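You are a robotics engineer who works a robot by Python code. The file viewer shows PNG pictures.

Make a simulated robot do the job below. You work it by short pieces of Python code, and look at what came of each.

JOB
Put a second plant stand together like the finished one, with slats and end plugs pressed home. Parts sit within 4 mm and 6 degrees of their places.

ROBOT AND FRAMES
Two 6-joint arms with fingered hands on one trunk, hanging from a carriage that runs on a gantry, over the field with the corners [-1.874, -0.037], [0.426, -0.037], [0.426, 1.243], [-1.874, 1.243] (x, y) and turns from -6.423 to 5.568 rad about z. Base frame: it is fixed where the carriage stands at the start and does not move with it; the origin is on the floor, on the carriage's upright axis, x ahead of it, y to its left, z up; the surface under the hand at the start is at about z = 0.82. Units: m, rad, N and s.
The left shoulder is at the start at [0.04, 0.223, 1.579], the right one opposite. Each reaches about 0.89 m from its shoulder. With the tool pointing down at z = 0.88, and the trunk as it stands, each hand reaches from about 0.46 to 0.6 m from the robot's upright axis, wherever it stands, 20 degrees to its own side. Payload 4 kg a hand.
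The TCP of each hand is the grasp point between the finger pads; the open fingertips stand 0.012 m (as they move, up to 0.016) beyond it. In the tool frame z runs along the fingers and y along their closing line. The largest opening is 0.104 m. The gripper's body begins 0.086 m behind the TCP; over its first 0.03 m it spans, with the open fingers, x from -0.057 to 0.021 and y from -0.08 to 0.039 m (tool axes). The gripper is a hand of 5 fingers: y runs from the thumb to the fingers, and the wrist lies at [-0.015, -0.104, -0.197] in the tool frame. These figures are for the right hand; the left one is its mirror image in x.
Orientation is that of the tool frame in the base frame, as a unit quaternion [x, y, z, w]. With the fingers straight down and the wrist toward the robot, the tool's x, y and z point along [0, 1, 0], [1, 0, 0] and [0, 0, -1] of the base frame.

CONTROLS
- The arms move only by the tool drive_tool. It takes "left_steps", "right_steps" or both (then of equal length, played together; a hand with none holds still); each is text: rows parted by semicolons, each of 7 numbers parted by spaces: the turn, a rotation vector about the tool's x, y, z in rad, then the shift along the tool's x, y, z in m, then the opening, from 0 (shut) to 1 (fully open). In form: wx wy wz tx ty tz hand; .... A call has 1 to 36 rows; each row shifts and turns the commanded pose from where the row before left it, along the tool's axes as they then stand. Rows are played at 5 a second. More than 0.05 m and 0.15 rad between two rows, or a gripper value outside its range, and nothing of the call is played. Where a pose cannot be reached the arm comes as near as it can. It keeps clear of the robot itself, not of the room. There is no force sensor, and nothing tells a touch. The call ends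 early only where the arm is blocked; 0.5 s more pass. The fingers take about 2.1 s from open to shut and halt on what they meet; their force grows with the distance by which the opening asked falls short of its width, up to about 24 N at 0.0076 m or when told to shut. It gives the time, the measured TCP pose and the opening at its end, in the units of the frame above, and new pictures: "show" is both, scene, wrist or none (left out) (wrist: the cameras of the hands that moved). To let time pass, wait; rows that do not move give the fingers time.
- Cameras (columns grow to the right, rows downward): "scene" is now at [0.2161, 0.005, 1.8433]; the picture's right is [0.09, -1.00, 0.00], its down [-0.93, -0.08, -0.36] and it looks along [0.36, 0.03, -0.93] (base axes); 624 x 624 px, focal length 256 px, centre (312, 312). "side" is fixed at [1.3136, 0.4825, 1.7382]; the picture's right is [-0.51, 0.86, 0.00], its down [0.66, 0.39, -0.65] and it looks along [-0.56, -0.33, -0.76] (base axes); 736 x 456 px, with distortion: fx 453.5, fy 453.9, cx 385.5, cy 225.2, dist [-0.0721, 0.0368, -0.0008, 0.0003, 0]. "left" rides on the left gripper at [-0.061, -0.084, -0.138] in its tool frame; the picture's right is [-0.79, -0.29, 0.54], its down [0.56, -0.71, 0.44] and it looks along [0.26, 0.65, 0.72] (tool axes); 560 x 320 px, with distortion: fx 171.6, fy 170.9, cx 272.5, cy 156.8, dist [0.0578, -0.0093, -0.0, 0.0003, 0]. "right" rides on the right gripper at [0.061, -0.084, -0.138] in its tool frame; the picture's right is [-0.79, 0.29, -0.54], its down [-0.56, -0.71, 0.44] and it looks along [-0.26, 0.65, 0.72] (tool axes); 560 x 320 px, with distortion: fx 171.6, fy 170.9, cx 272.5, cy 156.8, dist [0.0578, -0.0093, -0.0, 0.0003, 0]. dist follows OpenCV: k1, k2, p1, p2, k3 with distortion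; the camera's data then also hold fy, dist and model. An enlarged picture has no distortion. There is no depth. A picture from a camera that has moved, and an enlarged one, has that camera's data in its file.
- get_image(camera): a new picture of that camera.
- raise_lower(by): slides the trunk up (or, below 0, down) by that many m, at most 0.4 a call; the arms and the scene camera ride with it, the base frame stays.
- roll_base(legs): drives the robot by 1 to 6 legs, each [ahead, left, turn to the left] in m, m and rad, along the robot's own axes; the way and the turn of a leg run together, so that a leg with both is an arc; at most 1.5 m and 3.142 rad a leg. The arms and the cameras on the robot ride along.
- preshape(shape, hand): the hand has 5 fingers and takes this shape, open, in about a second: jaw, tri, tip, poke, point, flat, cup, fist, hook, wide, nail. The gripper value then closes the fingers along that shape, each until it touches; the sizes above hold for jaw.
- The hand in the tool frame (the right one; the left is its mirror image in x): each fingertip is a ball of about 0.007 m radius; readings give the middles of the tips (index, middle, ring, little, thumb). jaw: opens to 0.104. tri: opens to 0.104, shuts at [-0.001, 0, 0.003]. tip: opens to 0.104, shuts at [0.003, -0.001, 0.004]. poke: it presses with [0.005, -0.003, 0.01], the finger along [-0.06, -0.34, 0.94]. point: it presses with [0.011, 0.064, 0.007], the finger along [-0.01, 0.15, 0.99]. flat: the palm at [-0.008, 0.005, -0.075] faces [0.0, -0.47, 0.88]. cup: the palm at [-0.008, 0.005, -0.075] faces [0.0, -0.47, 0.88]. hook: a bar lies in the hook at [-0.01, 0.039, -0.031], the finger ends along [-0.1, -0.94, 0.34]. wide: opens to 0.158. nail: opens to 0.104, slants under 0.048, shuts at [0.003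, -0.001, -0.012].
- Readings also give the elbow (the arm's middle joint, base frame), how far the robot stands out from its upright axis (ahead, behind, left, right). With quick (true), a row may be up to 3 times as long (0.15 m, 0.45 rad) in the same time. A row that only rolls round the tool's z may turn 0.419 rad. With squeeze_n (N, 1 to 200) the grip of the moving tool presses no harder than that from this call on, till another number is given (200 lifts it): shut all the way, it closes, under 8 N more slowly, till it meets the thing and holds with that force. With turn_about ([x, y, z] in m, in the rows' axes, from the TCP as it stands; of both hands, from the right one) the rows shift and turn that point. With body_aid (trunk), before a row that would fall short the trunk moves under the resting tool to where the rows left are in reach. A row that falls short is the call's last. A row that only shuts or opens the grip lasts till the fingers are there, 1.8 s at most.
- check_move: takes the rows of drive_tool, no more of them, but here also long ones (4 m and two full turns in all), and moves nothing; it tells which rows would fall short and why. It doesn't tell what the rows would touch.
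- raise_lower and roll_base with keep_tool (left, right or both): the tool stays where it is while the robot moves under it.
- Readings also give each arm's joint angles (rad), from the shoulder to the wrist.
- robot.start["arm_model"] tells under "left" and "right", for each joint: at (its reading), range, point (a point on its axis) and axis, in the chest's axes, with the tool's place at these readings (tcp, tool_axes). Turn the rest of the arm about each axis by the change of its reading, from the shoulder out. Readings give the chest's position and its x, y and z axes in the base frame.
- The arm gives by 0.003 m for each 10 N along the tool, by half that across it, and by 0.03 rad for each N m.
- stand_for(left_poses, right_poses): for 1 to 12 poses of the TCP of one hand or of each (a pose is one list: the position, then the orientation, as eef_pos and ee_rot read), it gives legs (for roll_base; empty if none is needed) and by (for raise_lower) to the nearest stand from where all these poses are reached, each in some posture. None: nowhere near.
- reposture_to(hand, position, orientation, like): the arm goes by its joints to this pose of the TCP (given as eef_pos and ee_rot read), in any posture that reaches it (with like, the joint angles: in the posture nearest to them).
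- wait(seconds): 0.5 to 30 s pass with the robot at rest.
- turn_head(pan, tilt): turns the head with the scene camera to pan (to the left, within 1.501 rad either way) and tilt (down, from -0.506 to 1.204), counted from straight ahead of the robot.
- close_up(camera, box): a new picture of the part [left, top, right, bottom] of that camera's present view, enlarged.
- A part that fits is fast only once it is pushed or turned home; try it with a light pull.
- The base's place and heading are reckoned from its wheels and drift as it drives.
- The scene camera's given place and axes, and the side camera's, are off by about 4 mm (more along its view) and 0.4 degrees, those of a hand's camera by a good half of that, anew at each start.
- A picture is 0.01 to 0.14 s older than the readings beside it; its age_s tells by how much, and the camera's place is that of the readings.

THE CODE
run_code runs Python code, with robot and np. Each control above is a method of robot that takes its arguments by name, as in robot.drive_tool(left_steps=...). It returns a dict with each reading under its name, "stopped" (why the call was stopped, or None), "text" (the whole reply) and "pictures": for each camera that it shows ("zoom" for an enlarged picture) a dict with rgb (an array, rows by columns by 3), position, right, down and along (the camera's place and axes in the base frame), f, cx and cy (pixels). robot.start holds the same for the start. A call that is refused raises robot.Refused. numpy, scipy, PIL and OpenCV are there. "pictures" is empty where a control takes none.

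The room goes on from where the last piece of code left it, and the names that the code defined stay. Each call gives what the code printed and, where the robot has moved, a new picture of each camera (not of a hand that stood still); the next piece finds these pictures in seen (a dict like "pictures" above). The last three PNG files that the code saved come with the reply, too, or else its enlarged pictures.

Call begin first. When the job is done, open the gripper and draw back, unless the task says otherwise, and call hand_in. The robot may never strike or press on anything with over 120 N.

Request:
begin()

```text
The code runs in /workdir/runs/start0.
t: 0.0
left_eef_pos: [0.5302, 0.328, 1.1628]
left_ee_rot: [0.707, 0.707, 0.001, 0.0]
left_opening: 0.1036
left_shape: jaw
left_fingertips: [[-0.0108, 0.0574, 0.0028], [0.0096, 0.0592, 0.0043], [0.0313, 0.0597, 0.0002], [0.0552, 0.055, -0.0177], [-0.0003, -0.0597, 0.0016]]
left_joint angles: [0.182, 0.197, 0.0, 1.836, 0.18, -1.368, 0.052]
left_elbow: [0.1302, 0.2912, 1.2527]
right_eef_pos: [0.6023, -0.1544, 1.0496]
right_ee_rot: [0.707, 0.707, 0.0, 0.0]
right_opening: 0.1038
right_shape: jaw
right_fingertips: [[0.0105, 0.0586, 0.0025], [-0.011, 0.0592, 0.0041], [-0.0314, 0.0591, -0.0001], [-0.0552, 0.0548, -0.018], [0.0005, -0.0586, 0.0024]]
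right_joint angles: [0.361, -0.239, 0.0, 1.183, -0.291, -0.913, 0.113]
right_elbow: [0.1884, -0.1417, 1.2766]
trunk travel left (down, up): [-0.752, 0.048]
robot x, y, heading: [0.0012, 0.0009, -0.004]
stands out: [0.679, 0.094, 0.39, 0.29]
chest position: [-0.0012, -0.0011, 1.5797]
chest axes: [[1.0, 0.0, 0.0], [0.0, 1.0, 0.0], [0.0, 0.0, 1.0]]
head pan, tilt: [0.089, 1.201]
at 0 s; pictures: scene, right, left, side
```

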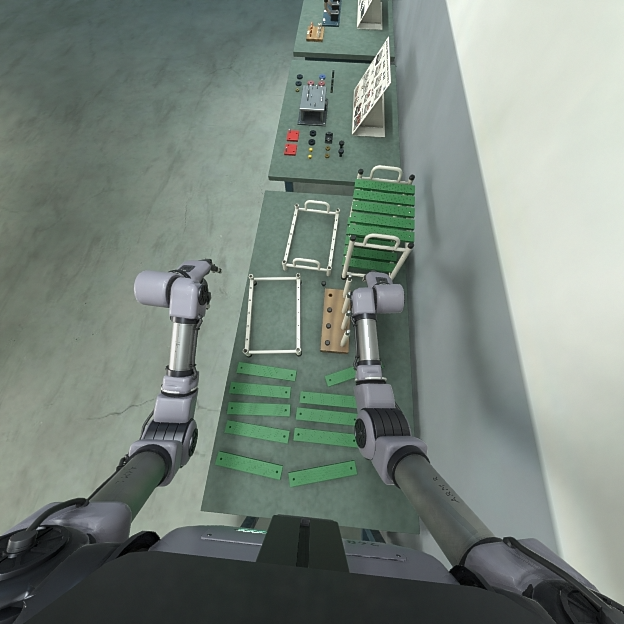

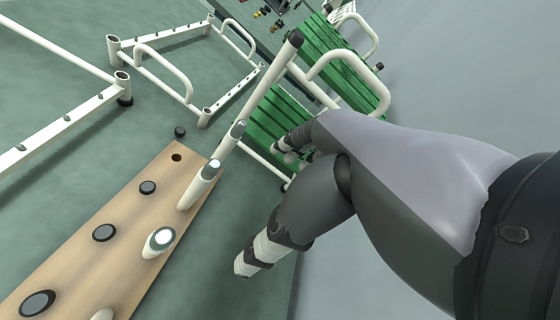

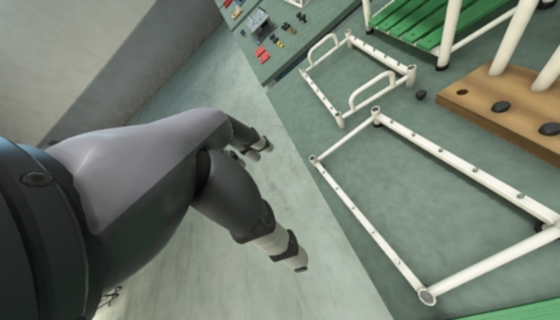

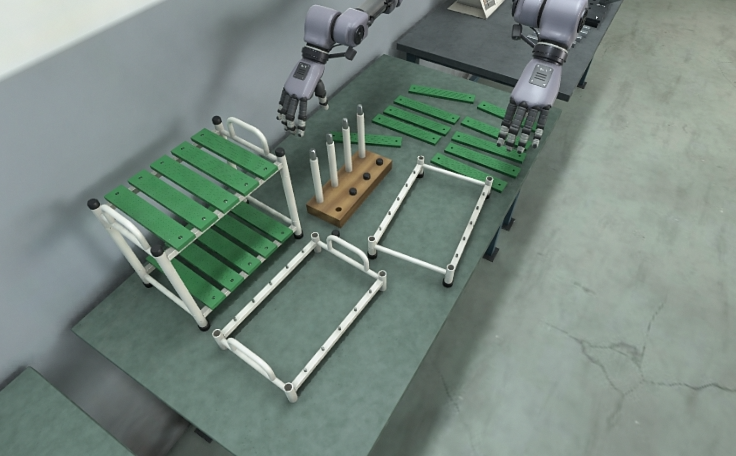

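```python
import time
print(robot.start.keys())
print(robot.start['arm_model'])
from PIL import Image
def sv(p,name):
    Image.fromarray(p['rgb']).save(name)
r=robot.close_up(camera='side',box=[70,90,330,350]); sv(r['pictures']['zoom'],'a.png'); print({k:v for k,v in r['pictures']['zoom'].items() if k!='rgb'}, r['pictures']['zoom']['rgb'].shape)
r=robot.close_up(camera='side',box=[280,90,420,240]); sv(r['pictures']['zoom'],'b.png')
r=robot.close_up(camera='side',box=[200,140,510,420]); sv(r['pictures']['zoom'],'c.png')
```

```text
dict_keys(['stopped', 'text', 't', 'left_eef_pos', 'left_ee_rot', 'left_opening', 'left_shape', 'left_fingertips', 'left_joint angles', 'left_elbow', 'right_eef_pos', 'right_ee_rot', 'right_opening', 'right_shape', 'right_fingertips', 'right_joint angles', 'right_elbow', 'trunk travel left (down, up)', 'robot x, y, heading', 'stands out', 'chest position', 'chest axes', 'head pan, tilt', 'pictures', 'arm_model'])
{'left': {'at': [0.18186, 0.19705, 0.0, 1.83661, 0.17977, -1.36799, 0.05253], 'range': [[-1.15192, 2.96706], [-0.40143, 2.56563], [0.0, 0.0], [0.03491, 2.51327], [-2.86234, 2.86234], [-2.00713, 2.00713], [-3.00197, 3.00197]], 'point': [[0.04, 0.1524, 0.0], [0.04, 0.223, 0.0], [0.0583, 0.2432, -0.0996], [0.1308, 0.2904, -0.3264], [0.233, 0.291, -0.3108], [0.4252, 0.3427, -0.219], [0.4583, 0.3427, -0.2629]], 'axis': [[0.0, -1.0, 0.0], [0.9835, 0.0, 0.1809], [0.0, 0.0, 0.0], [0.0354, -0.9806, -0.1926], [-0.9023, 0.0514, -0.428], [-0.042, -0.9986, -0.0316], [-0.6019, 0.0, 0.7986]], 'slides': [False, False, False, False, False, False, False], 'tcp': [0.5296, 0.3277, -0.4162], 'tool_axes': [[0.0, 1.0, -0.0001], [1.0, 0.0, 0.0001], [0.0001, -0.0001, -1.0]]}, 'right': {'at': [0.36163, -0.23859, 0.0, 1.18386, -0.2906, -0.91263, 0.11292], 'range':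 [[-1.15192, 2.96706], [-0.40143, 2.56563], [0.0, 0.0], [0.03491, 2.51327], [-2.86234, 2.86234], [-2.00713, 2.00713], [-3.00197, 3.00197]], 'point': [[0.04, -0.1523, 0.0], [0.04, -0.223, 0.0], [0.0755, -0.1986, -0.0938], [0.1866, -0.1417, -0.302], [0.284, -0.1262, -0.3331], [0.4988, -0.1697, -0.3321], [0.5319, -0.1697, -0.376]], 'axis': [[0.0, -1.0, 0.0], [-0.9353, 0.0, -0.3537], [0.0, 0.0, 0.0], [0.0836, -0.9717, -0.221], [0.9959, 0.0892, -0.0154], [0.09, -0.9936, 0.0677], [0.6018, 0.0001, -0.7986]], 'slides': [False, False, False, False, False, False, False], 'tcp': [0.6032, -0.1546, -0.5293], 'tool_axes': [[-0.0001, 1.0, 0.0001], [1.0, 0.0001, 0.0], [0.0, 0.0001, -1.0]]}}
{'position': array([1.3136, 0.4825, 1.7382]), 'right': array([-0.5074,  0.8617,  0.    ]), 'down': array([ 0.6565,  0.3866, -0.6477]), 'along': array([-0.5581, -0.3287, -0.7619]), 'f': 769.0, 'cx': 683.4, 'cy': 235.7, 'age_s': 0.076} (454, 736, 3)
at 0 s; pictures: a.png, b.png, c.png
```

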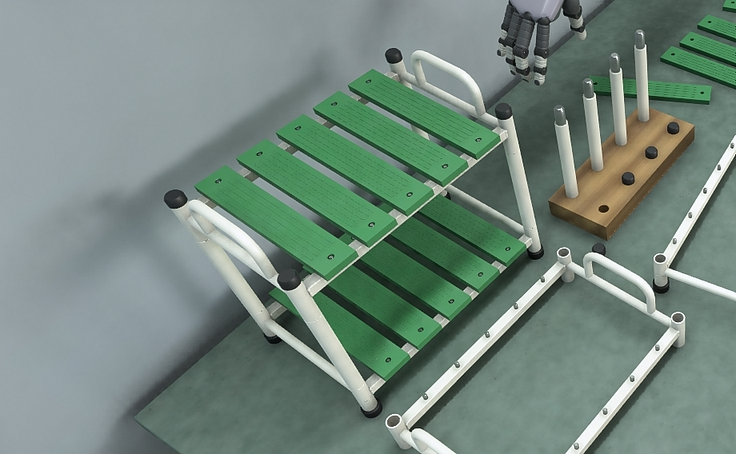

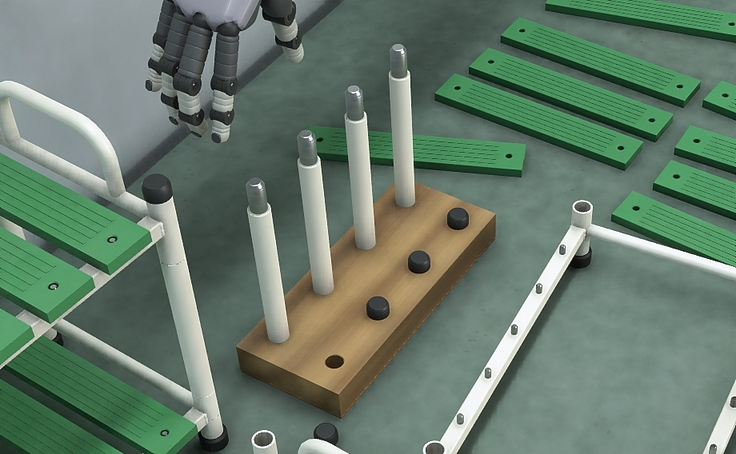

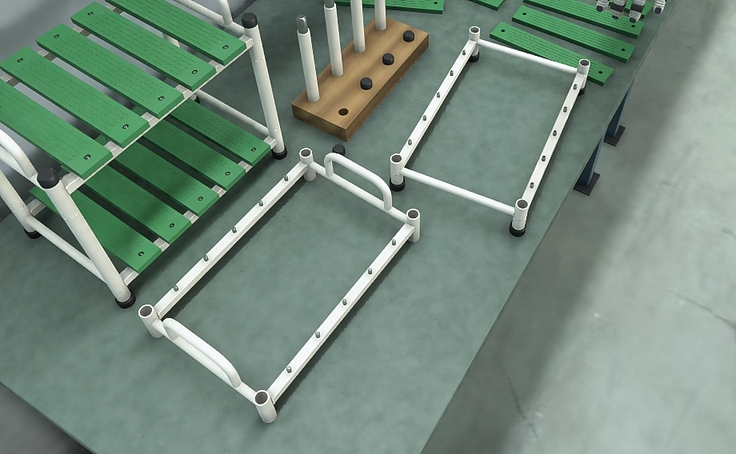

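```python
r=robot.close_up(camera='side',box=[300,200,400,280]); sv(r['pictures']['zoom'],'a.png')
r=robot.close_up(camera='scene',box=[205,330,385,510]); sv(r['pictures']['zoom'],'b.png')
r=robot.close_up(camera='scene',box=[230,160,430,360]); sv(r['pictures']['zoom'],'c.png')
```

```text
at 0 s; pictures: a.png, b.png, c.png
```

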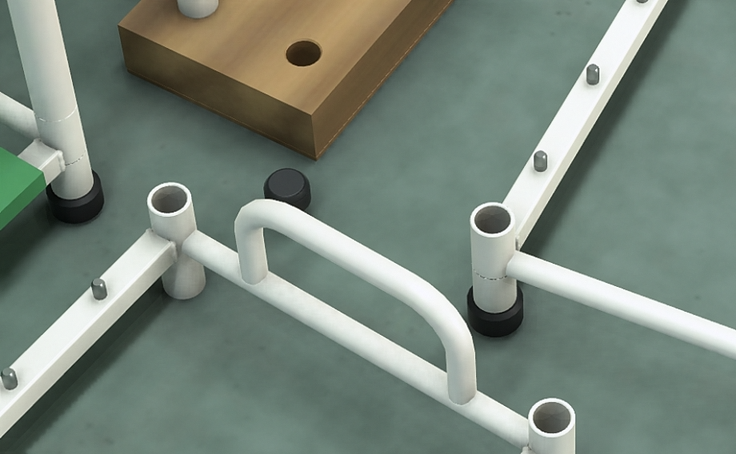

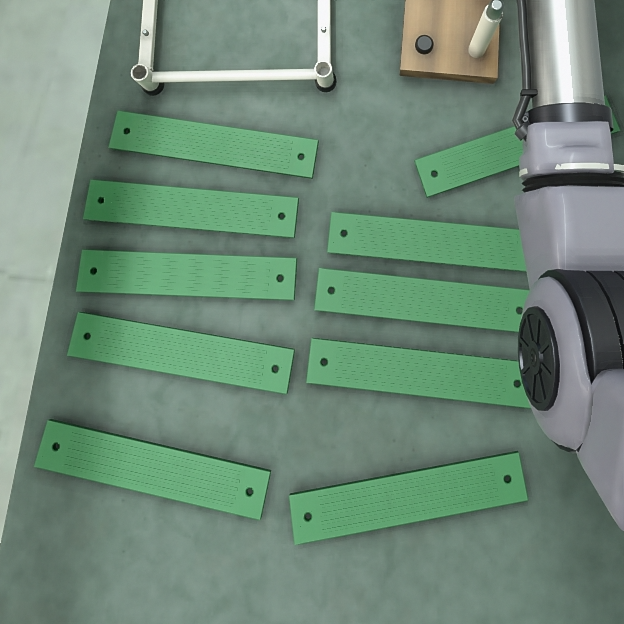

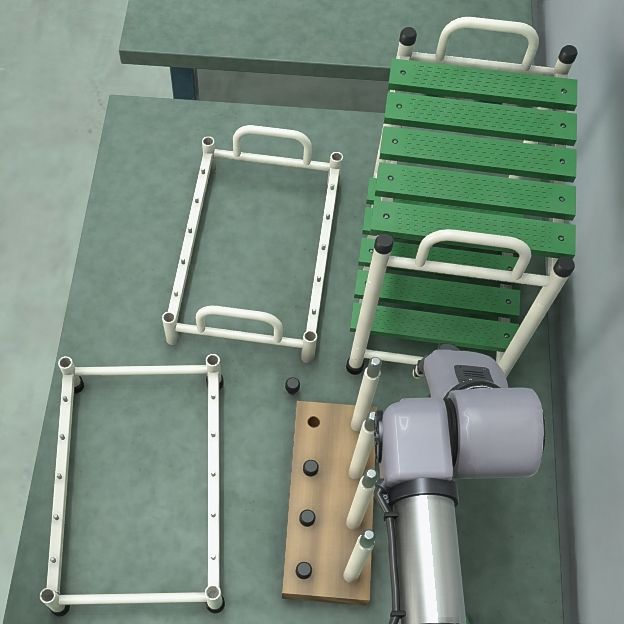

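```python
lib = r'''
import numpy as np, cv2, time, pickle
from PIL import Image, ImageDraw
from scipy.spatial.transform import Rotation as Rot
from scipy.optimize import least_squares
np.set_printoptions(precision=4, suppress=True, linewidth=160)
def sv(p,name):
    Image.fromarray(p['rgb'] if isinstance(p,dict) else p).save(name)
def camR(p):
    M=np.array([p['right'],p['down'],p['along']],float).T
    u,s,vt=np.linalg.svd(M); return u@vt
def ray(p,u,v):
    f=p['f']; fy=p.get('fy',f)
    if p.get('dist') is not None and np.any(np.array(p['dist'])!=0):
        K=np.array([[f,0,p['cx']],[0,fy,p['cy']],[0,0,1]],float)
        x,y=cv2.undistortPoints(np.array([[[u,v]]],float),K,np.array(p['dist'],float))[0,0]
    else:
        x,y=(u-p['cx'])/f,(v-p['cy'])/fy
    d=camR(p)@np.array([x,y,1.]); return np.array(p['position'],float), d/np.linalg.norm(d)
def onz(p,u,v,z):
    o,d=ray(p,u,v); return o+d*(z-o[2])/d[2]
def proj(p,X):
    X=np.atleast_2d(np.array(X,float)); c=(X-np.array(p['position']))@camR(p)
    f=p['f']; fy=p.get('fy',f)
    x=c[:,0]/c[:,2]; y=c[:,1]/c[:,2]
    if p.get('dist') is not None:
        k1,k2,p1,p2,k3=p['dist']; r2=x*x+y*y; g=1+k1*r2+k2*r2*r2+k3*r2**3
        x,y=x*g+2*p1*x*y+p2*(r2+2*x*x), y*g+p1*(r2+2*y*y)+2*p2*x*y
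    out=np.stack([f*x+p['cx'],fy*y+p['cy']],1)
    return out
def tri(*obs):
    A=np.zeros((3,3)); b=np.zeros(3); rs=[]
    for p,u,v in obs:
        o,d=ray(p,u,v); M=np.eye(3)-np.outer(d,d); A+=M; b+=M@o; rs.append((o,M))
    X=np.linalg.solve(A,b)
    return X, max(np.linalg.norm(M@(X-o)) for o,M in rs)
'''
open('/workdir/lib1.py','w').write(lib); exec(lib)
def zoom(cam,box,name=None):
    p=robot.close_up(camera=cam,box=[int(round(b)) for b in box])['pictures']['zoom']
    if name: sv(p,name)
    return p
S1=zoom('side',[200,140,510,420]); C1=zoom('scene',[230,160,430,360])
print({k:v for k,v in robot.start['pictures']['side'].items() if k!='rgb'})
pairs={'B_near_right':((475,30),(213,593)),'B_near_left':((584,63),(48,595)),'B_far_right':((396,158),(213,360)),'B_far_left':((521,204),(65,362)),
'T_near_right':((306,152),(309,337)),'T_near_left':((413,213),(169,317)),'T_far_right':((146,311),(336,157)),'T_far_left':((262,397),(208,142)),
'hole':((343,111),(313,421)),'plug1':((365,81),(310,466)),'plug2':((388,58),(307,517)),'plug3':((409,34),(303,569)),'plug0':((339,149),(292,383)),
'post0':((301,18),(376,361)),'blockc':((346,131),(297,402)),'Fplug':((249,18),(565,267)),'Fplug2':((249,18),(384,243)),'Fplug3':((47,176),(408,34))}
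for k,(a,b) in pairs.items():
    print(k,*tri((S1,*a),(C1,*b)))
```

```text
{'position': array([1.3136, 0.4825, 1.7382]), 'right': array([-0.5074,  0.8617,  0.    ]), 'down': array([ 0.6565,  0.3866, -0.6477]), 'along': array([-0.5581, -0.3287, -0.7619]), 'f': 453.5, 'cx': 385.5, 'cy': 225.2, 'fy': 453.9, 'dist': array([-0.0721,  0.0368, -0.0008,  0.0003,  0.    ]), 'model': 'radial', 'age_s': 0.076}
B_near_right [0.4271 0.0764 0.8896] 0.0005784190373584501
B_near_left [0.4072 0.2744 0.889 ] 9.931571252790264e-05
B_far_right [0.745  0.1099 0.891 ] 0.0006656969175531627
B_far_left [0.7249 0.3082 0.8899] 0.001407543974758805
T_near_right [ 0.7985 -0.0181  0.8817] 0.001607919141242745
T_near_left [0.8123 0.1795 0.8819] 0.000581309136447484
T_far_right [ 1.1181 -0.0387  0.8812] 0.0019292432881114101
T_far_left [1.1302 0.1596 0.88  ] 0.001349645686642728
hole [ 0.6823 -0.0321  0.8577] 0.0009966833395120122
plug1 [ 0.6129 -0.0326  0.8671] 0.001768184165343014
plug2 [ 0.5427 -0.0323  0.8638] 0.00041785691147354766
plug3 [ 0.4728 -0.0315  0.8666] 0.00016011615073278633
plug0 [0.7444 0.0008 0.8443] 0.0006017449952435416
post0 [ 0.6826 -0.0924  1.0308] 5.7102967307513883e-05
blockc [ 0.7118 -0.0077  0.8511] 0.00011049091214901545
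Fplug [ 0.7467 -0.2184  1.0764] 0.07800628264719495
Fplug2 [ 0.7876 -0.0873  1.1093] 0.0008513848803737268
Fplug3 [ 1.1068 -0.1076  1.1101] 0.0014659047698773928
at 0 s; pictures: 008_zoom.png, 009_zoom.png
```

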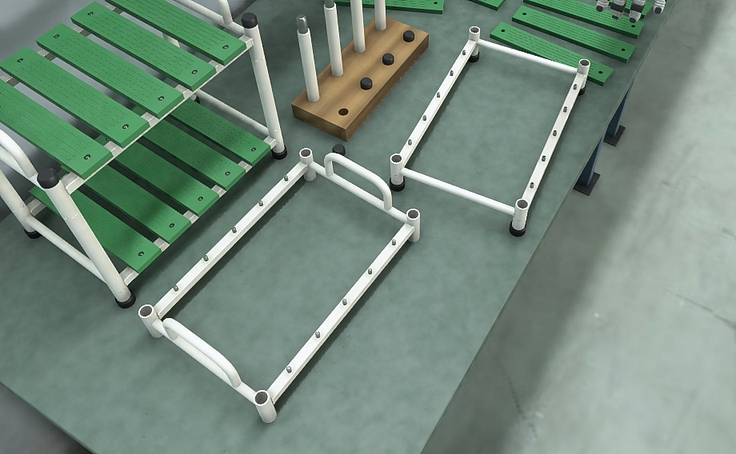

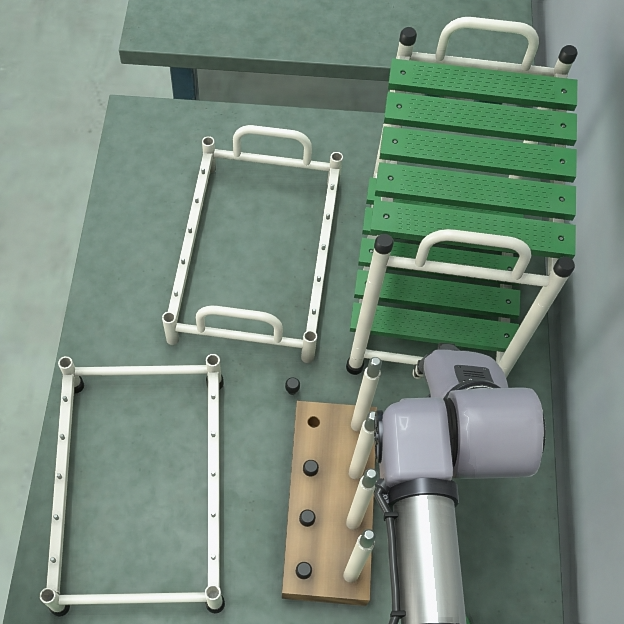

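```python
Z1=zoom('side',[230,130,330,240],'a.png')
Z2=zoom('scene',[300,250,370,320],'b.png')
Z3=zoom('side',[410,130,530,205],'c.png')
```

```text
at 0 s; pictures: a.png, b.png, c.png
```

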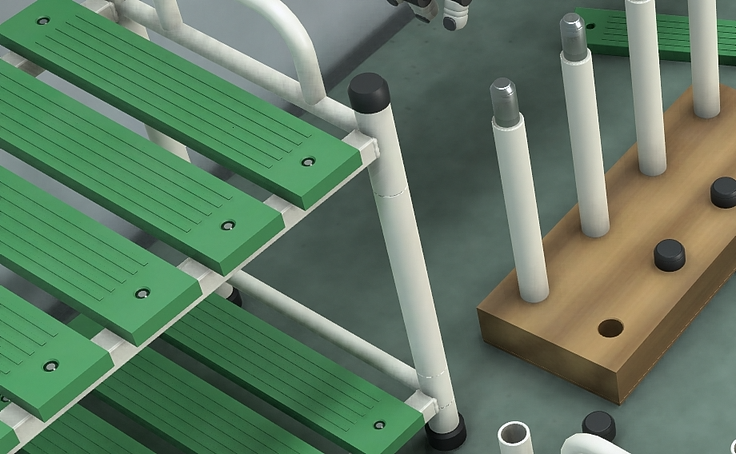

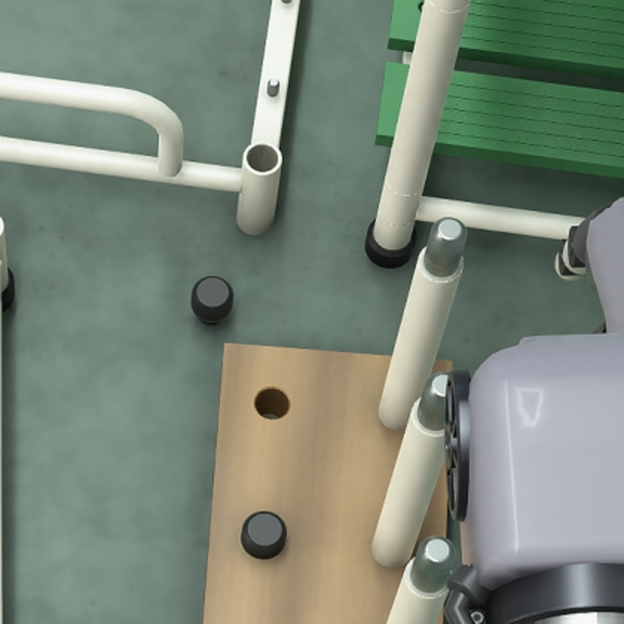

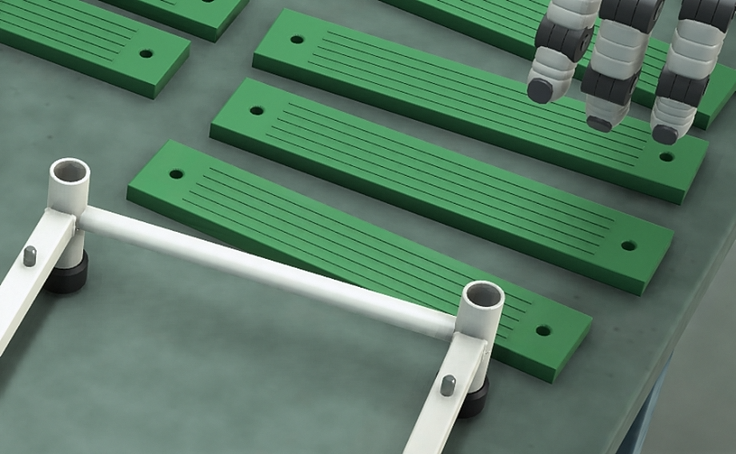

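```python
Z4=zoom('side',[130,235,250,345],'d.png')
Z5=zoom('right',[130,100,250,180],'e.png')
Z6=zoom('left',[390,50,490,130],'f.png')
```

```text
at 0 s; pictures: d.png, e.png, f.png
```

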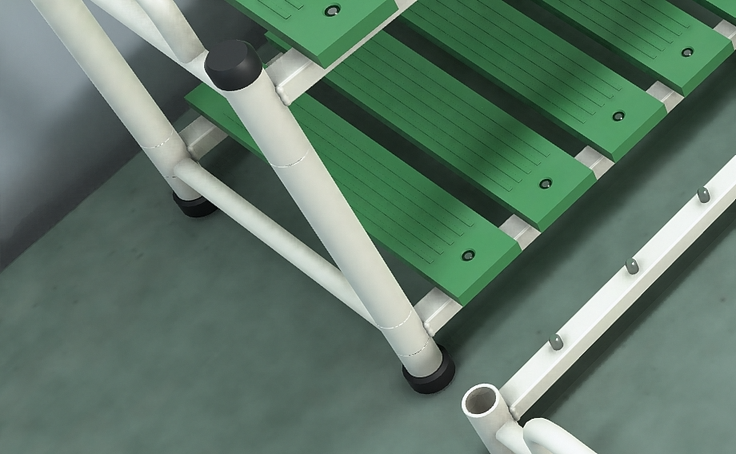

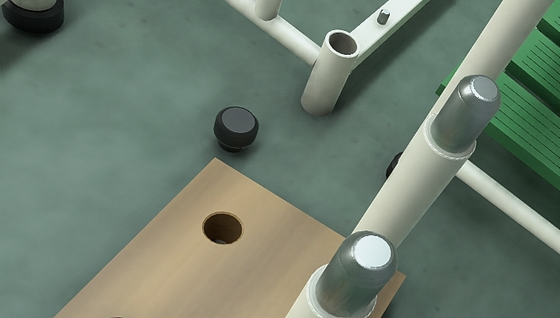

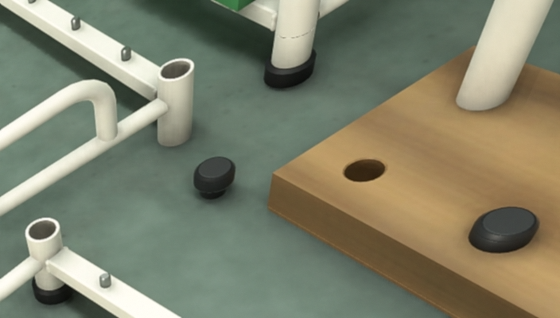

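```python
lib2 = r'''
AM=robot.start['arm_model']
def fk_chest(hand,q,pts=False):
    m=AM[hand]; R=np.eye(3); t=np.zeros(3); P=[]
    for i in range(7):
        a=np.array(m['axis'][i],float); p=np.array(m['point'][i],float)
        P.append(R@p+t)
        if np.linalg.norm(a)<0.5: continue
        Ri=Rot.from_rotvec(a/np.linalg.norm(a)*(q[i]-m['at'][i])).as_matrix()
        t=t+R@(p-Ri@p); R=R@Ri
    T=np.array(m['tool_axes'],float).T
    pos=R@np.array(m['tcp'])+t
    if pts: return pos,R@T,np.array(P)
    return pos,R@T
IDX=[0,1,3,4,5,6]
def ik_chest(hand,pos,R,q0=None):
    m=AM[hand]; rg=np.array(m['range'])[IDX]
    q=np.array(m['at'] if q0 is None else q0,float)
    def f(x):
        q[IDX]=x; p,r=fk_chest(hand,q)
        return np.r_[p-pos,0.2*Rot.from_matrix(r@R.T).as_rotvec()]
    s=least_squares(f,np.clip(q[IDX],rg[:,0]+1e-4,rg[:,1]-1e-4),bounds=(rg[:,0],rg[:,1]),xtol=1e-6,ftol=1e-8,max_nfev=60)
    q[IDX]=s.x
    return q.copy(),np.linalg.norm(s.fun),min((s.x-rg[:,0]).min(),(rg[:,1]-s.x).min())
R0=np.array([[0,1,0],[1,0,0],[0,0,-1]],float).T
def Rz(a): return Rot.from_rotvec([0,0,a]).as_matrix()
def Rx(a): return Rot.from_rotvec([a,0,0]).as_matrix()
def Ry(a): return Rot.from_rotvec([0,a,0]).as_matrix()
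def Rd(yaw=0.): return Rz(yaw)@R0
'''
open('/workdir/lib2.py','w').write(lib2); exec(lib2)
t0=time.time()
for cz in [1.58,1.48,1.40]:
  for z in [0.83,1.1]:
    print('chest',cz,'z',z)
    for y in [0.2,0.1,0,-0.1,-0.2,-0.3]:
        s=''
        for x in np.arange(0.15,0.81,0.05):
            q,e,mg=ik_chest('right',np.array([x,y,z-cz]),R0)
            s+=(' %4.2f'%mg if e<1e-3 else '   - ')
        print('%5.2f'%y,s)
print('     ',' '.join('%4.2f'%x for x in np.arange(0.15,0.81,0.05)), time.time()-t0)
```

```text
chest 1.58 z 0.83
 0.20    -    -    -    -    -    -    -    -    -    -    -    -    -    - 
 0.10    -    -    -    -    -    -    -    -    -    -    -    -    -    - 
 0.00    -  0.08 0.07 0.07 0.08 0.10   -    -    -    -    -    -    -    - 
-0.10    -  0.26 0.22 0.18 0.18 0.19 0.24   -    -    -    -    -    -    - 
-0.20    -    -  0.27 0.27 0.27 0.28 0.30   -    -    -    -    -    -    - 
-0.30  0.47 0.47 0.47 0.46 0.46 0.46 0.45   -    -    -    -    -    -    - 
chest 1.58 z 1.1
 0.20    -    -    -    -    -    -    -    -    -    -    -    -    -    - 
 0.10    -    -    -    -    -    -    -    -    -    -    -    -    -    - 
 0.00    -    -    -    -    -    -    -    -    -    -    -  0.01   -    - 
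-0.10    -    -    -    -    -    -    -    -    -  0.02 0.08 0.12   -    - 
-0.20    -    -    -    -  0.03 0.09 0.13 0.17 0.21 0.24 0.26 0.28   -    - 
-0.30  0.02 0.12 0.15 0.22 0.31 0.43 0.52 0.50 0.48 0.47 0.46 0.45   -    - 
chest 1.48 z 0.83
 0.20    -    -    -    -    -    -    -    -    -    -    -    -    -    - 
 0.10    -    -    -    -    -    -    -    -    -    -    -    -    -    - 
 0.00    -    -    -    -    -    -    -    -  0.02   -    -    -    -    - 
-0.10    -    -    -    -    -  0.01 0.04 0.08 0.12 0.17   -    -    -    - 
-0.20  0.17 0.17 0.18 0.19 0.21 0.23 0.24 0.26 0.27 0.29   -    -    -    - 
-0.30  0.32 0.44 0.49 0.49 0.48 0.48 0.47 0.46 0.46 0.45   -    -    -    - 
chest 1.48 z 1.1
 0.20    -    -    -    -    -    -    -    -    -    -    -    -    -    - 
 0.10    -    -    -    -    -    -    -    -    -    -    -    -    -    - 
 0.00    -    -    -    -    -    -    -    -    -    -    -    -    -    - 
-0.10    -    -    -    -    -    -    -    -    -    -  0.02 0.08 0.13   - 
-0.20    -    -    -    -    -    -  0.05 0.11 0.17 0.20 0.24 0.26 0.28   - 
-0.30    -    -    -    -  0.04 0.18 0.33 0.49 0.50 0.48 0.47 0.46 0.45   - 
chest 1.4 z 0.83
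 0.20    -    -    -    -    -    -    -    -    -    -    -    -    -    - 
 0.10    -    -    -    -    -    -    -    -    -    -    -    -    -    - 
 0.00    -    -    -    -    -    -    -    -    -    -    -    -    -    - 
-0.10    -    -    -    -    -    -    -    -  0.05 0.09 0.13   -    -    - 
-0.20  0.06 0.07 0.09 0.11 0.14 0.17 0.20 0.22 0.25 0.26 0.28   -    -    - 
-0.30  0.17 0.31 0.46 0.52 0.51 0.50 0.49 0.48 0.47 0.46 0.45   -    -    - 
chest 1.4 z 1.1
 0.20    -    -    -    -    -    -    -    -    -    -    -    -    -    - 
 0.10    -    -    -    -    -    -    -    -    -    -    -    -    -    - 
 0.00    -    -    -    -    -    -    -    -    -    -    -    -    -    - 
-0.10    -    -    -    -    -    -    -    -    -    -    -  0.06 0.11   - 
-0.20    -    -    -    -    -    -  0.00 0.08 0.14 0.19 0.22 0.25 0.28   - 
-0.30    -    -    -    -    -  0.03 0.19 0.23 0.30 0.38 0.48 0.46 0.45   - 
      0.15 0.20 0.25 0.30 0.35 0.40 0.45 0.50 0.55 0.60 0.65 0.70 0.75 0.80 27.48208451271057
at 0 s; pictures: none, as the robot has not moved
```

```python
lib3 = r'''
def rod(a,th):
    K=np.array([[0,-a[2],a[1]],[a[2],0,-a[0]],[-a[1],a[0],0]]); return np.eye(3)+np.sin(th)*K+(1-np.cos(th))*K@K
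_M={h:dict(ax=[np.array(a,float)/max(np.linalg.norm(a),1e-9) for a in AM[h]['axis']],pt=np.array(AM[h]['point'],float),at=np.array(AM[h]['at']),rg=np.array(AM[h]['range']),T=np.array(AM[h]['tool_axes'],float).T,tcp=np.array(AM[h]['tcp'])) for h in AM}
def fkj(hand,q):
    m=_M[hand]; R=np.eye(3); t=np.zeros(3); P=[];A=[]
    for i in IDX:
        a=m['ax'][i]; p=m['pt'][i]; P.append(R@p+t); A.append(R@a)
        Ri=rod(a,q[i]-m['at'][i]); t=t+R@(p-Ri@p); R=R@Ri
    pos=R@m['tcp']+t; P=np.array(P); A=np.array(A)
    return pos,R@m['T'],np.vstack([np.cross(A,pos-P).T,0.2*A.T]),P
def ikf(hand,pos,R,q0=None,it=40):
    m=_M[hand]; q=np.array(m['at'] if q0 is None else q0,float); rg=m['rg']
    for k in range(it):
        p,r,J,P=fkj(hand,q)
        e=np.r_[pos-p,0.2*cv2.Rodrigues(R@r.T)[0].ravel()]
        if np.linalg.norm(e)<1e-4: break
        d=J.T@np.linalg.solve(J@J.T+1e-4*np.eye(6),e); n=np.abs(d).max()
        if n>0.4: d*=0.4/n
        q[IDX]+=d; q=np.clip(q,rg[:,0],rg[:,1])
    return q,np.linalg.norm(e),min((q-rg[:,0])[IDX].min(),(rg[:,1]-q)[IDX].min())
class St: pass
if 'G' not in globals():
    G=St(); G.s=robot.start; G.cmd={}; G.op={'left':1.,'right':1.}
def upd(r):
    if 'left_eef_pos' in r: G.s=r
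    if r.get('stopped'): print('STOPPED:',r['stopped'])
    return r
def pose(h,s=None):
    s=s or G.s
    return np.array(s[h+'_eef_pos'],float),Rot.from_quat(s[h+'_ee_rot']).as_matrix()
def rows_to(p,R,p1,R1,op0,op1,step=0.03,rstep=0.1,n=None):
    rv=Rot.from_matrix(R.T@R1).as_rotvec(); d=p1-p
    if n is None: n=max(1,int(np.ceil(np.linalg.norm(d)/step-1e-6)),int(np.ceil(np.linalg.norm(rv)/rstep-1e-6)))
    rows=[]; Rc=R.copy(); dR=Rot.from_rotvec(rv/n).as_matrix()
    for i in range(n):
        rows.append(np.r_[rv/n,Rc.T@d/n,op0+(op1-op0)*(i+1)/n]); Rc=Rc@dR
    return rows
def txt(rows): return '; '.join(' '.join('%.6f'%x for x in r) for r in rows)
def play(rowsd,**kw):
    n=len(next(iter(rowsd.values()))); r=None
    for i in range(0,n,36):
        a={h+'_steps':txt(rw[i:i+36]) for h,rw in rowsd.items()}
        r=upd(robot.drive_tool(**a,**kw))
        for h,rw in rowsd.items(): G.op[h]=float(rw[i:i+36][-1][6])
        if r.get('stopped'): break
    return r
def go(h,p1=None,R1=None,op=None,step=0.03,rstep=0.1,d=None,**kw):
    p,R=pose(h)
    if p1 is None: p1=p.copy()
    p1=np.array(p1,float)
    if d is not None: p1=p1+np.array(d,float)
    if R1 is None: R1=R
    o=G.op[h] if op is None else op
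    return play({h:rows_to(p,R,p1,R1,o,o,step,rstep)},**kw)
def rel(h,d,step=0.03,op=None,**kw):
    p,R=pose(h); o=G.op[h] if op is None else op
    return play({h:rows_to(p,R,p+np.array(d,float),R,o,o,step)},**kw)
def grip(h,op,n=1,**kw):
    return play({h:[np.r_[np.zeros(6),op]]*n},**kw)
def ypr(R): return Rot.from_matrix(R@R0.T).as_euler('ZYX',degrees=True)
def info(hs=('left','right')):
    s=G.s
    for h in ([hs] if isinstance(hs,str) else hs):
        p,R=pose(h); print(h,p,'ypr',ypr(R).round(2),'open',s[h+'_opening'],s[h+'_shape'],'q',np.round(s[h+'_joint angles'],2))
    print('base',s['robot x, y, heading'],'chest',s['chest position'],'head',s['head pan, tilt'],'t',s['t'])
def zoom(cam,box,name=None):
    p=robot.close_up(camera=cam,box=[int(round(b)) for b in box])['pictures']['zoom']
    p['cam']=cam
    if name: sv(p,name)
    return p
def img(cam,name=None):
    p=robot.get_image(camera=cam)['pictures'][cam]; p['cam']=cam
    if name: sv(p,name)
    return p
'''
open('/workdir/lib3.py','w').write(lib3); exec(lib3)
t0=time.time()
r=rel('right',[0,0,0.12]); print(r['text']); print(time.time()-t0)
r=go('right',[0.55,-0.22,1.2],R0); info()
t0=time.time(); p=zoom('scene',[205,330,385,510],'a.png'); print(time.time()-t0)
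```

```text
t: 0.7
left_eef_pos: [0.5301, 0.328, 1.1626]
left_ee_rot: [0.707, 0.707, 0.001, 0.0]
left_opening: 0.1036
left_shape: jaw
left_fingertips: [[-0.0108, 0.0574, 0.0028], [0.0096, 0.0592, 0.0043], [0.0313, 0.0597, 0.0002], [0.0552, 0.055, -0.0177], [-0.0003, -0.0597, 0.0016]]
left_joint angles: [0.182, 0.197, 0.0, 1.836, 0.18, -1.368, 0.052]
left_elbow: [0.1302, 0.2912, 1.2527]
right_eef_pos: [0.6036, -0.1561, 1.0608]
right_ee_rot: [0.708, 0.707, -0.002, 0.001]
right_opening: 0.1038
right_shape: jaw
right_fingertips: [[0.0105, 0.0586, 0.0025], [-0.011, 0.0592, 0.0041], [-0.0314, 0.0591, -0.0001], [-0.0552, 0.0548, -0.018], [0.0005, -0.0586, 0.0024]]
right_joint angles: [0.36, -0.241, 0.0, 1.223, -0.29, -0.949, 0.101]
right_elbow: [0.1887, -0.1418, 1.278]
right hand out of reach, approached as far as the arm can: row 1 (row 1: the arm would meet the robot's body; short by 0.019 m and 0.0 rad)
right joints allow a turn about the tool's z of: [0.0, -1.571]
trunk travel left (down, up): [-0.752, 0.048]
robot x, y, heading: [0.0012, 0.0009, -0.004]
stands out: [0.68, 0.094, 0.39, 0.29]
chest position: [-0.0012, -0.0011, 1.5797]
chest axes: [[1.0, 0.0, -0.0001], [0.0, 1.0, 0.0], [0.0001, 0.0, 1.0]]
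head pan, tilt: [0.089, 1.201]
0.7338733673095703
left [0.5302 0.3279 1.1627] ypr [-0.   -0.08  0.08] open 0.1036 jaw q [ 0.18  0.2   0.    1.84  0.18 -1.37  0.05]
right [ 0.6038 -0.1596  1.0637] ypr [-0.16 -0.24 -0.24] open 0.1038 jaw q [ 0.36 -0.24  0.    1.23 -0.29 -0.96  0.1 ]
base [0.0012, 0.0009, -0.004] chest [-0.0012, -0.0011, 1.5798] head [0.089, 1.201] t 1.0
1.951535940170288
at 1 s; pictures: scene, right, side, a.png
```

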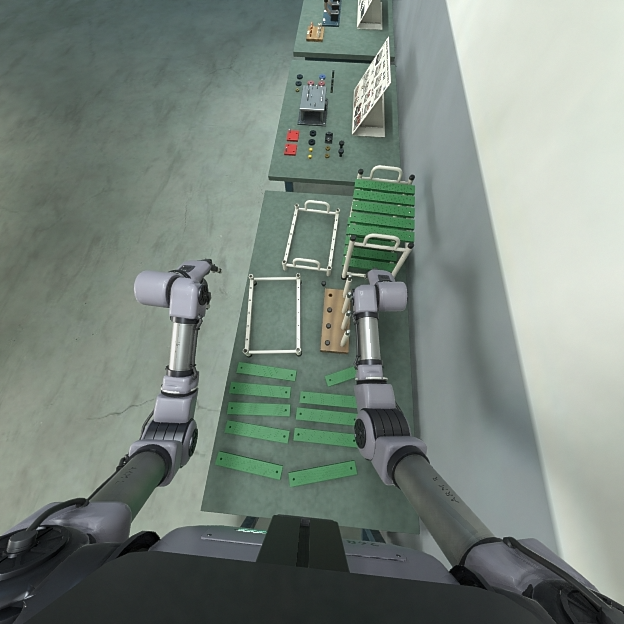

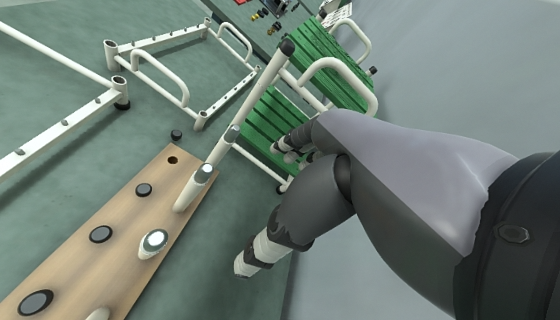

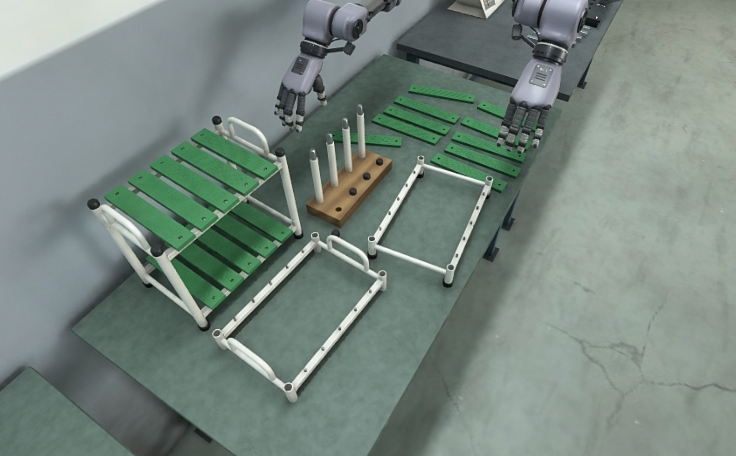

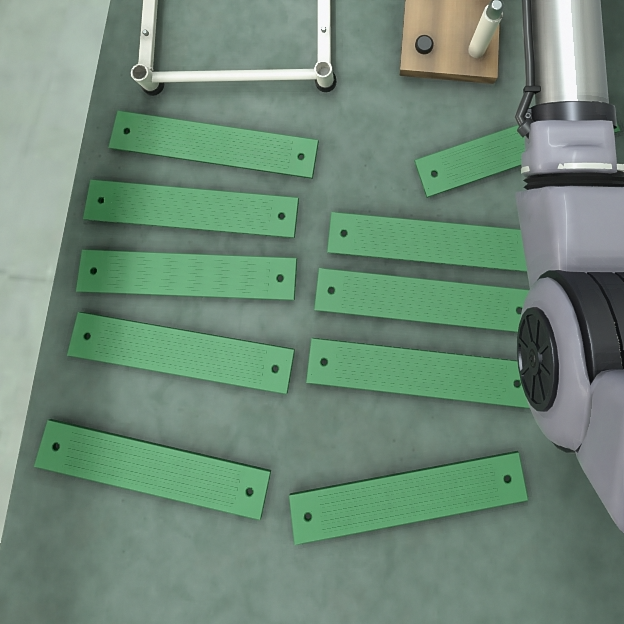

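```python
sc=seen['scene']; sd=seen['side']
for uv in [(265,191),(201,510),(420,533),(408,300),(400,200)]: print(uv,onz(sc,*uv,0.82))
for uv in [(73,329),(386,55),(562,110),(368,455),(250,455)]: print(uv,onz(sd,*uv,0.82))
for uv in [(455,500),(420,300)]: print('floor',uv,onz(sc,*uv,0.0))
p,R=pose('right')
rows=rows_to(p,R,np.array([0.60,-0.20,1.07]),R0,1,1)+rows_to(np.array([0.60,-0.20,1.07]),R0,np.array([0.58,-0.22,1.14]),R0,1,1)
print(robot.check_move(right_steps=txt(rows))['text'])
```

```text
(265, 191) [1.2685 0.3467 0.82  ]
(201, 510) [-0.1167  0.3421  0.82  ]
(420, 533) [-0.1138 -0.3723  0.82  ]
(408, 300) [ 0.7059 -0.3714  0.82  ]
(400, 200) [ 1.2703 -0.3561  0.82  ]
(73, 329) [ 1.2708 -0.3701  0.82  ]
(386, 55) [-0.1199 -0.3595  0.82  ]
(562, 110) [-0.1162  0.3465  0.82  ]
(368, 455) [1.1463 0.3457 0.82  ]
(250, 455) [1.261  0.1547 0.82  ]
floor (455, 500) [-0.1988 -0.8938  0.    ]
floor (420, 300) [ 1.1066 -0.7669  0.    ]
every row is in reach
right fingertips at the last pose, as now bent (base frame): [[0.638, -0.205, 1.135], [0.639, -0.226, 1.134], [0.639, -0.247, 1.138], [0.635, -0.271, 1.156], [0.521, -0.216, 1.137]]
at 1 s; pictures: scene, side
```

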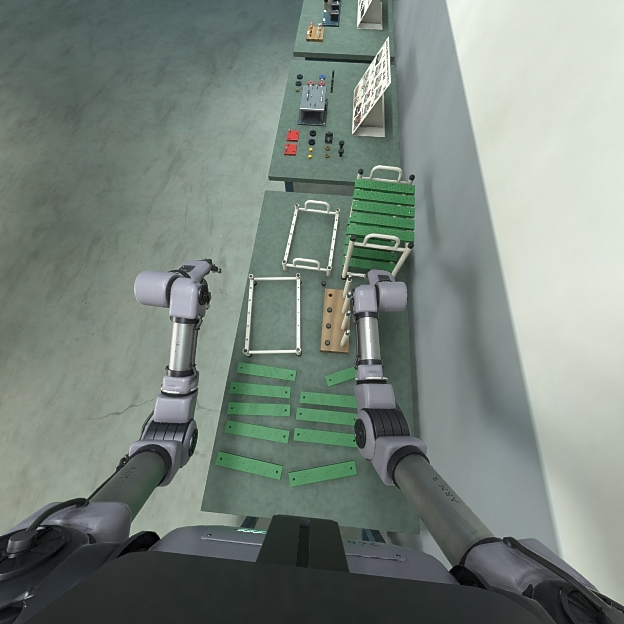

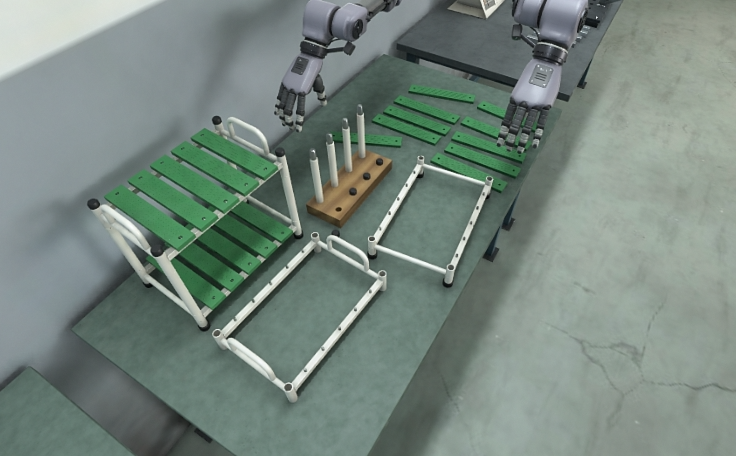

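```python
play({'right':rows}); info()
def zs(cam,X,size,base=None,name=None):
    # zoom centred on the 3D point X, box of `size` px (width)
    b=base or img(cam); H,W=b['rgb'].shape[:2]
    u,v=proj(b,X)[0]; w=size; h=size*H/W
    l=np.clip(u-w/2,0,W-w); t=np.clip(v-h/2,0,H-h)
    return zoom(cam,[l,t,l+w,t+h],name)
sc=img('scene'); sd=img('side')
A1=zs('scene',[0.575,0.19,0.88],104,sc,'a.png')
A2=zs('side',[0.575,0.19,0.88],200,sd,'b.png')
A3=zs('scene',[0.18,0.0,0.83],190,sc,'c.png')
```

```text
left [0.5303 0.3281 1.1629] ypr [-0.   -0.08  0.08] open 0.1036 jaw q [ 0.18  0.2   0.    1.84  0.18 -1.37  0.05]
right [ 0.5798 -0.2162  1.1384] ypr [-0.08 -0.16  0.16] open 0.1037 jaw q [ 0.31 -0.15  0.    1.59 -0.15 -1.25 -0.  ]
base [0.0012, 0.0009, -0.004] chest [-0.0012, -0.0011, 1.5797] head [0.089, 1.201] t 2.5
at 2 s; pictures: scene, right, side, a.png, b.png, c.png
```

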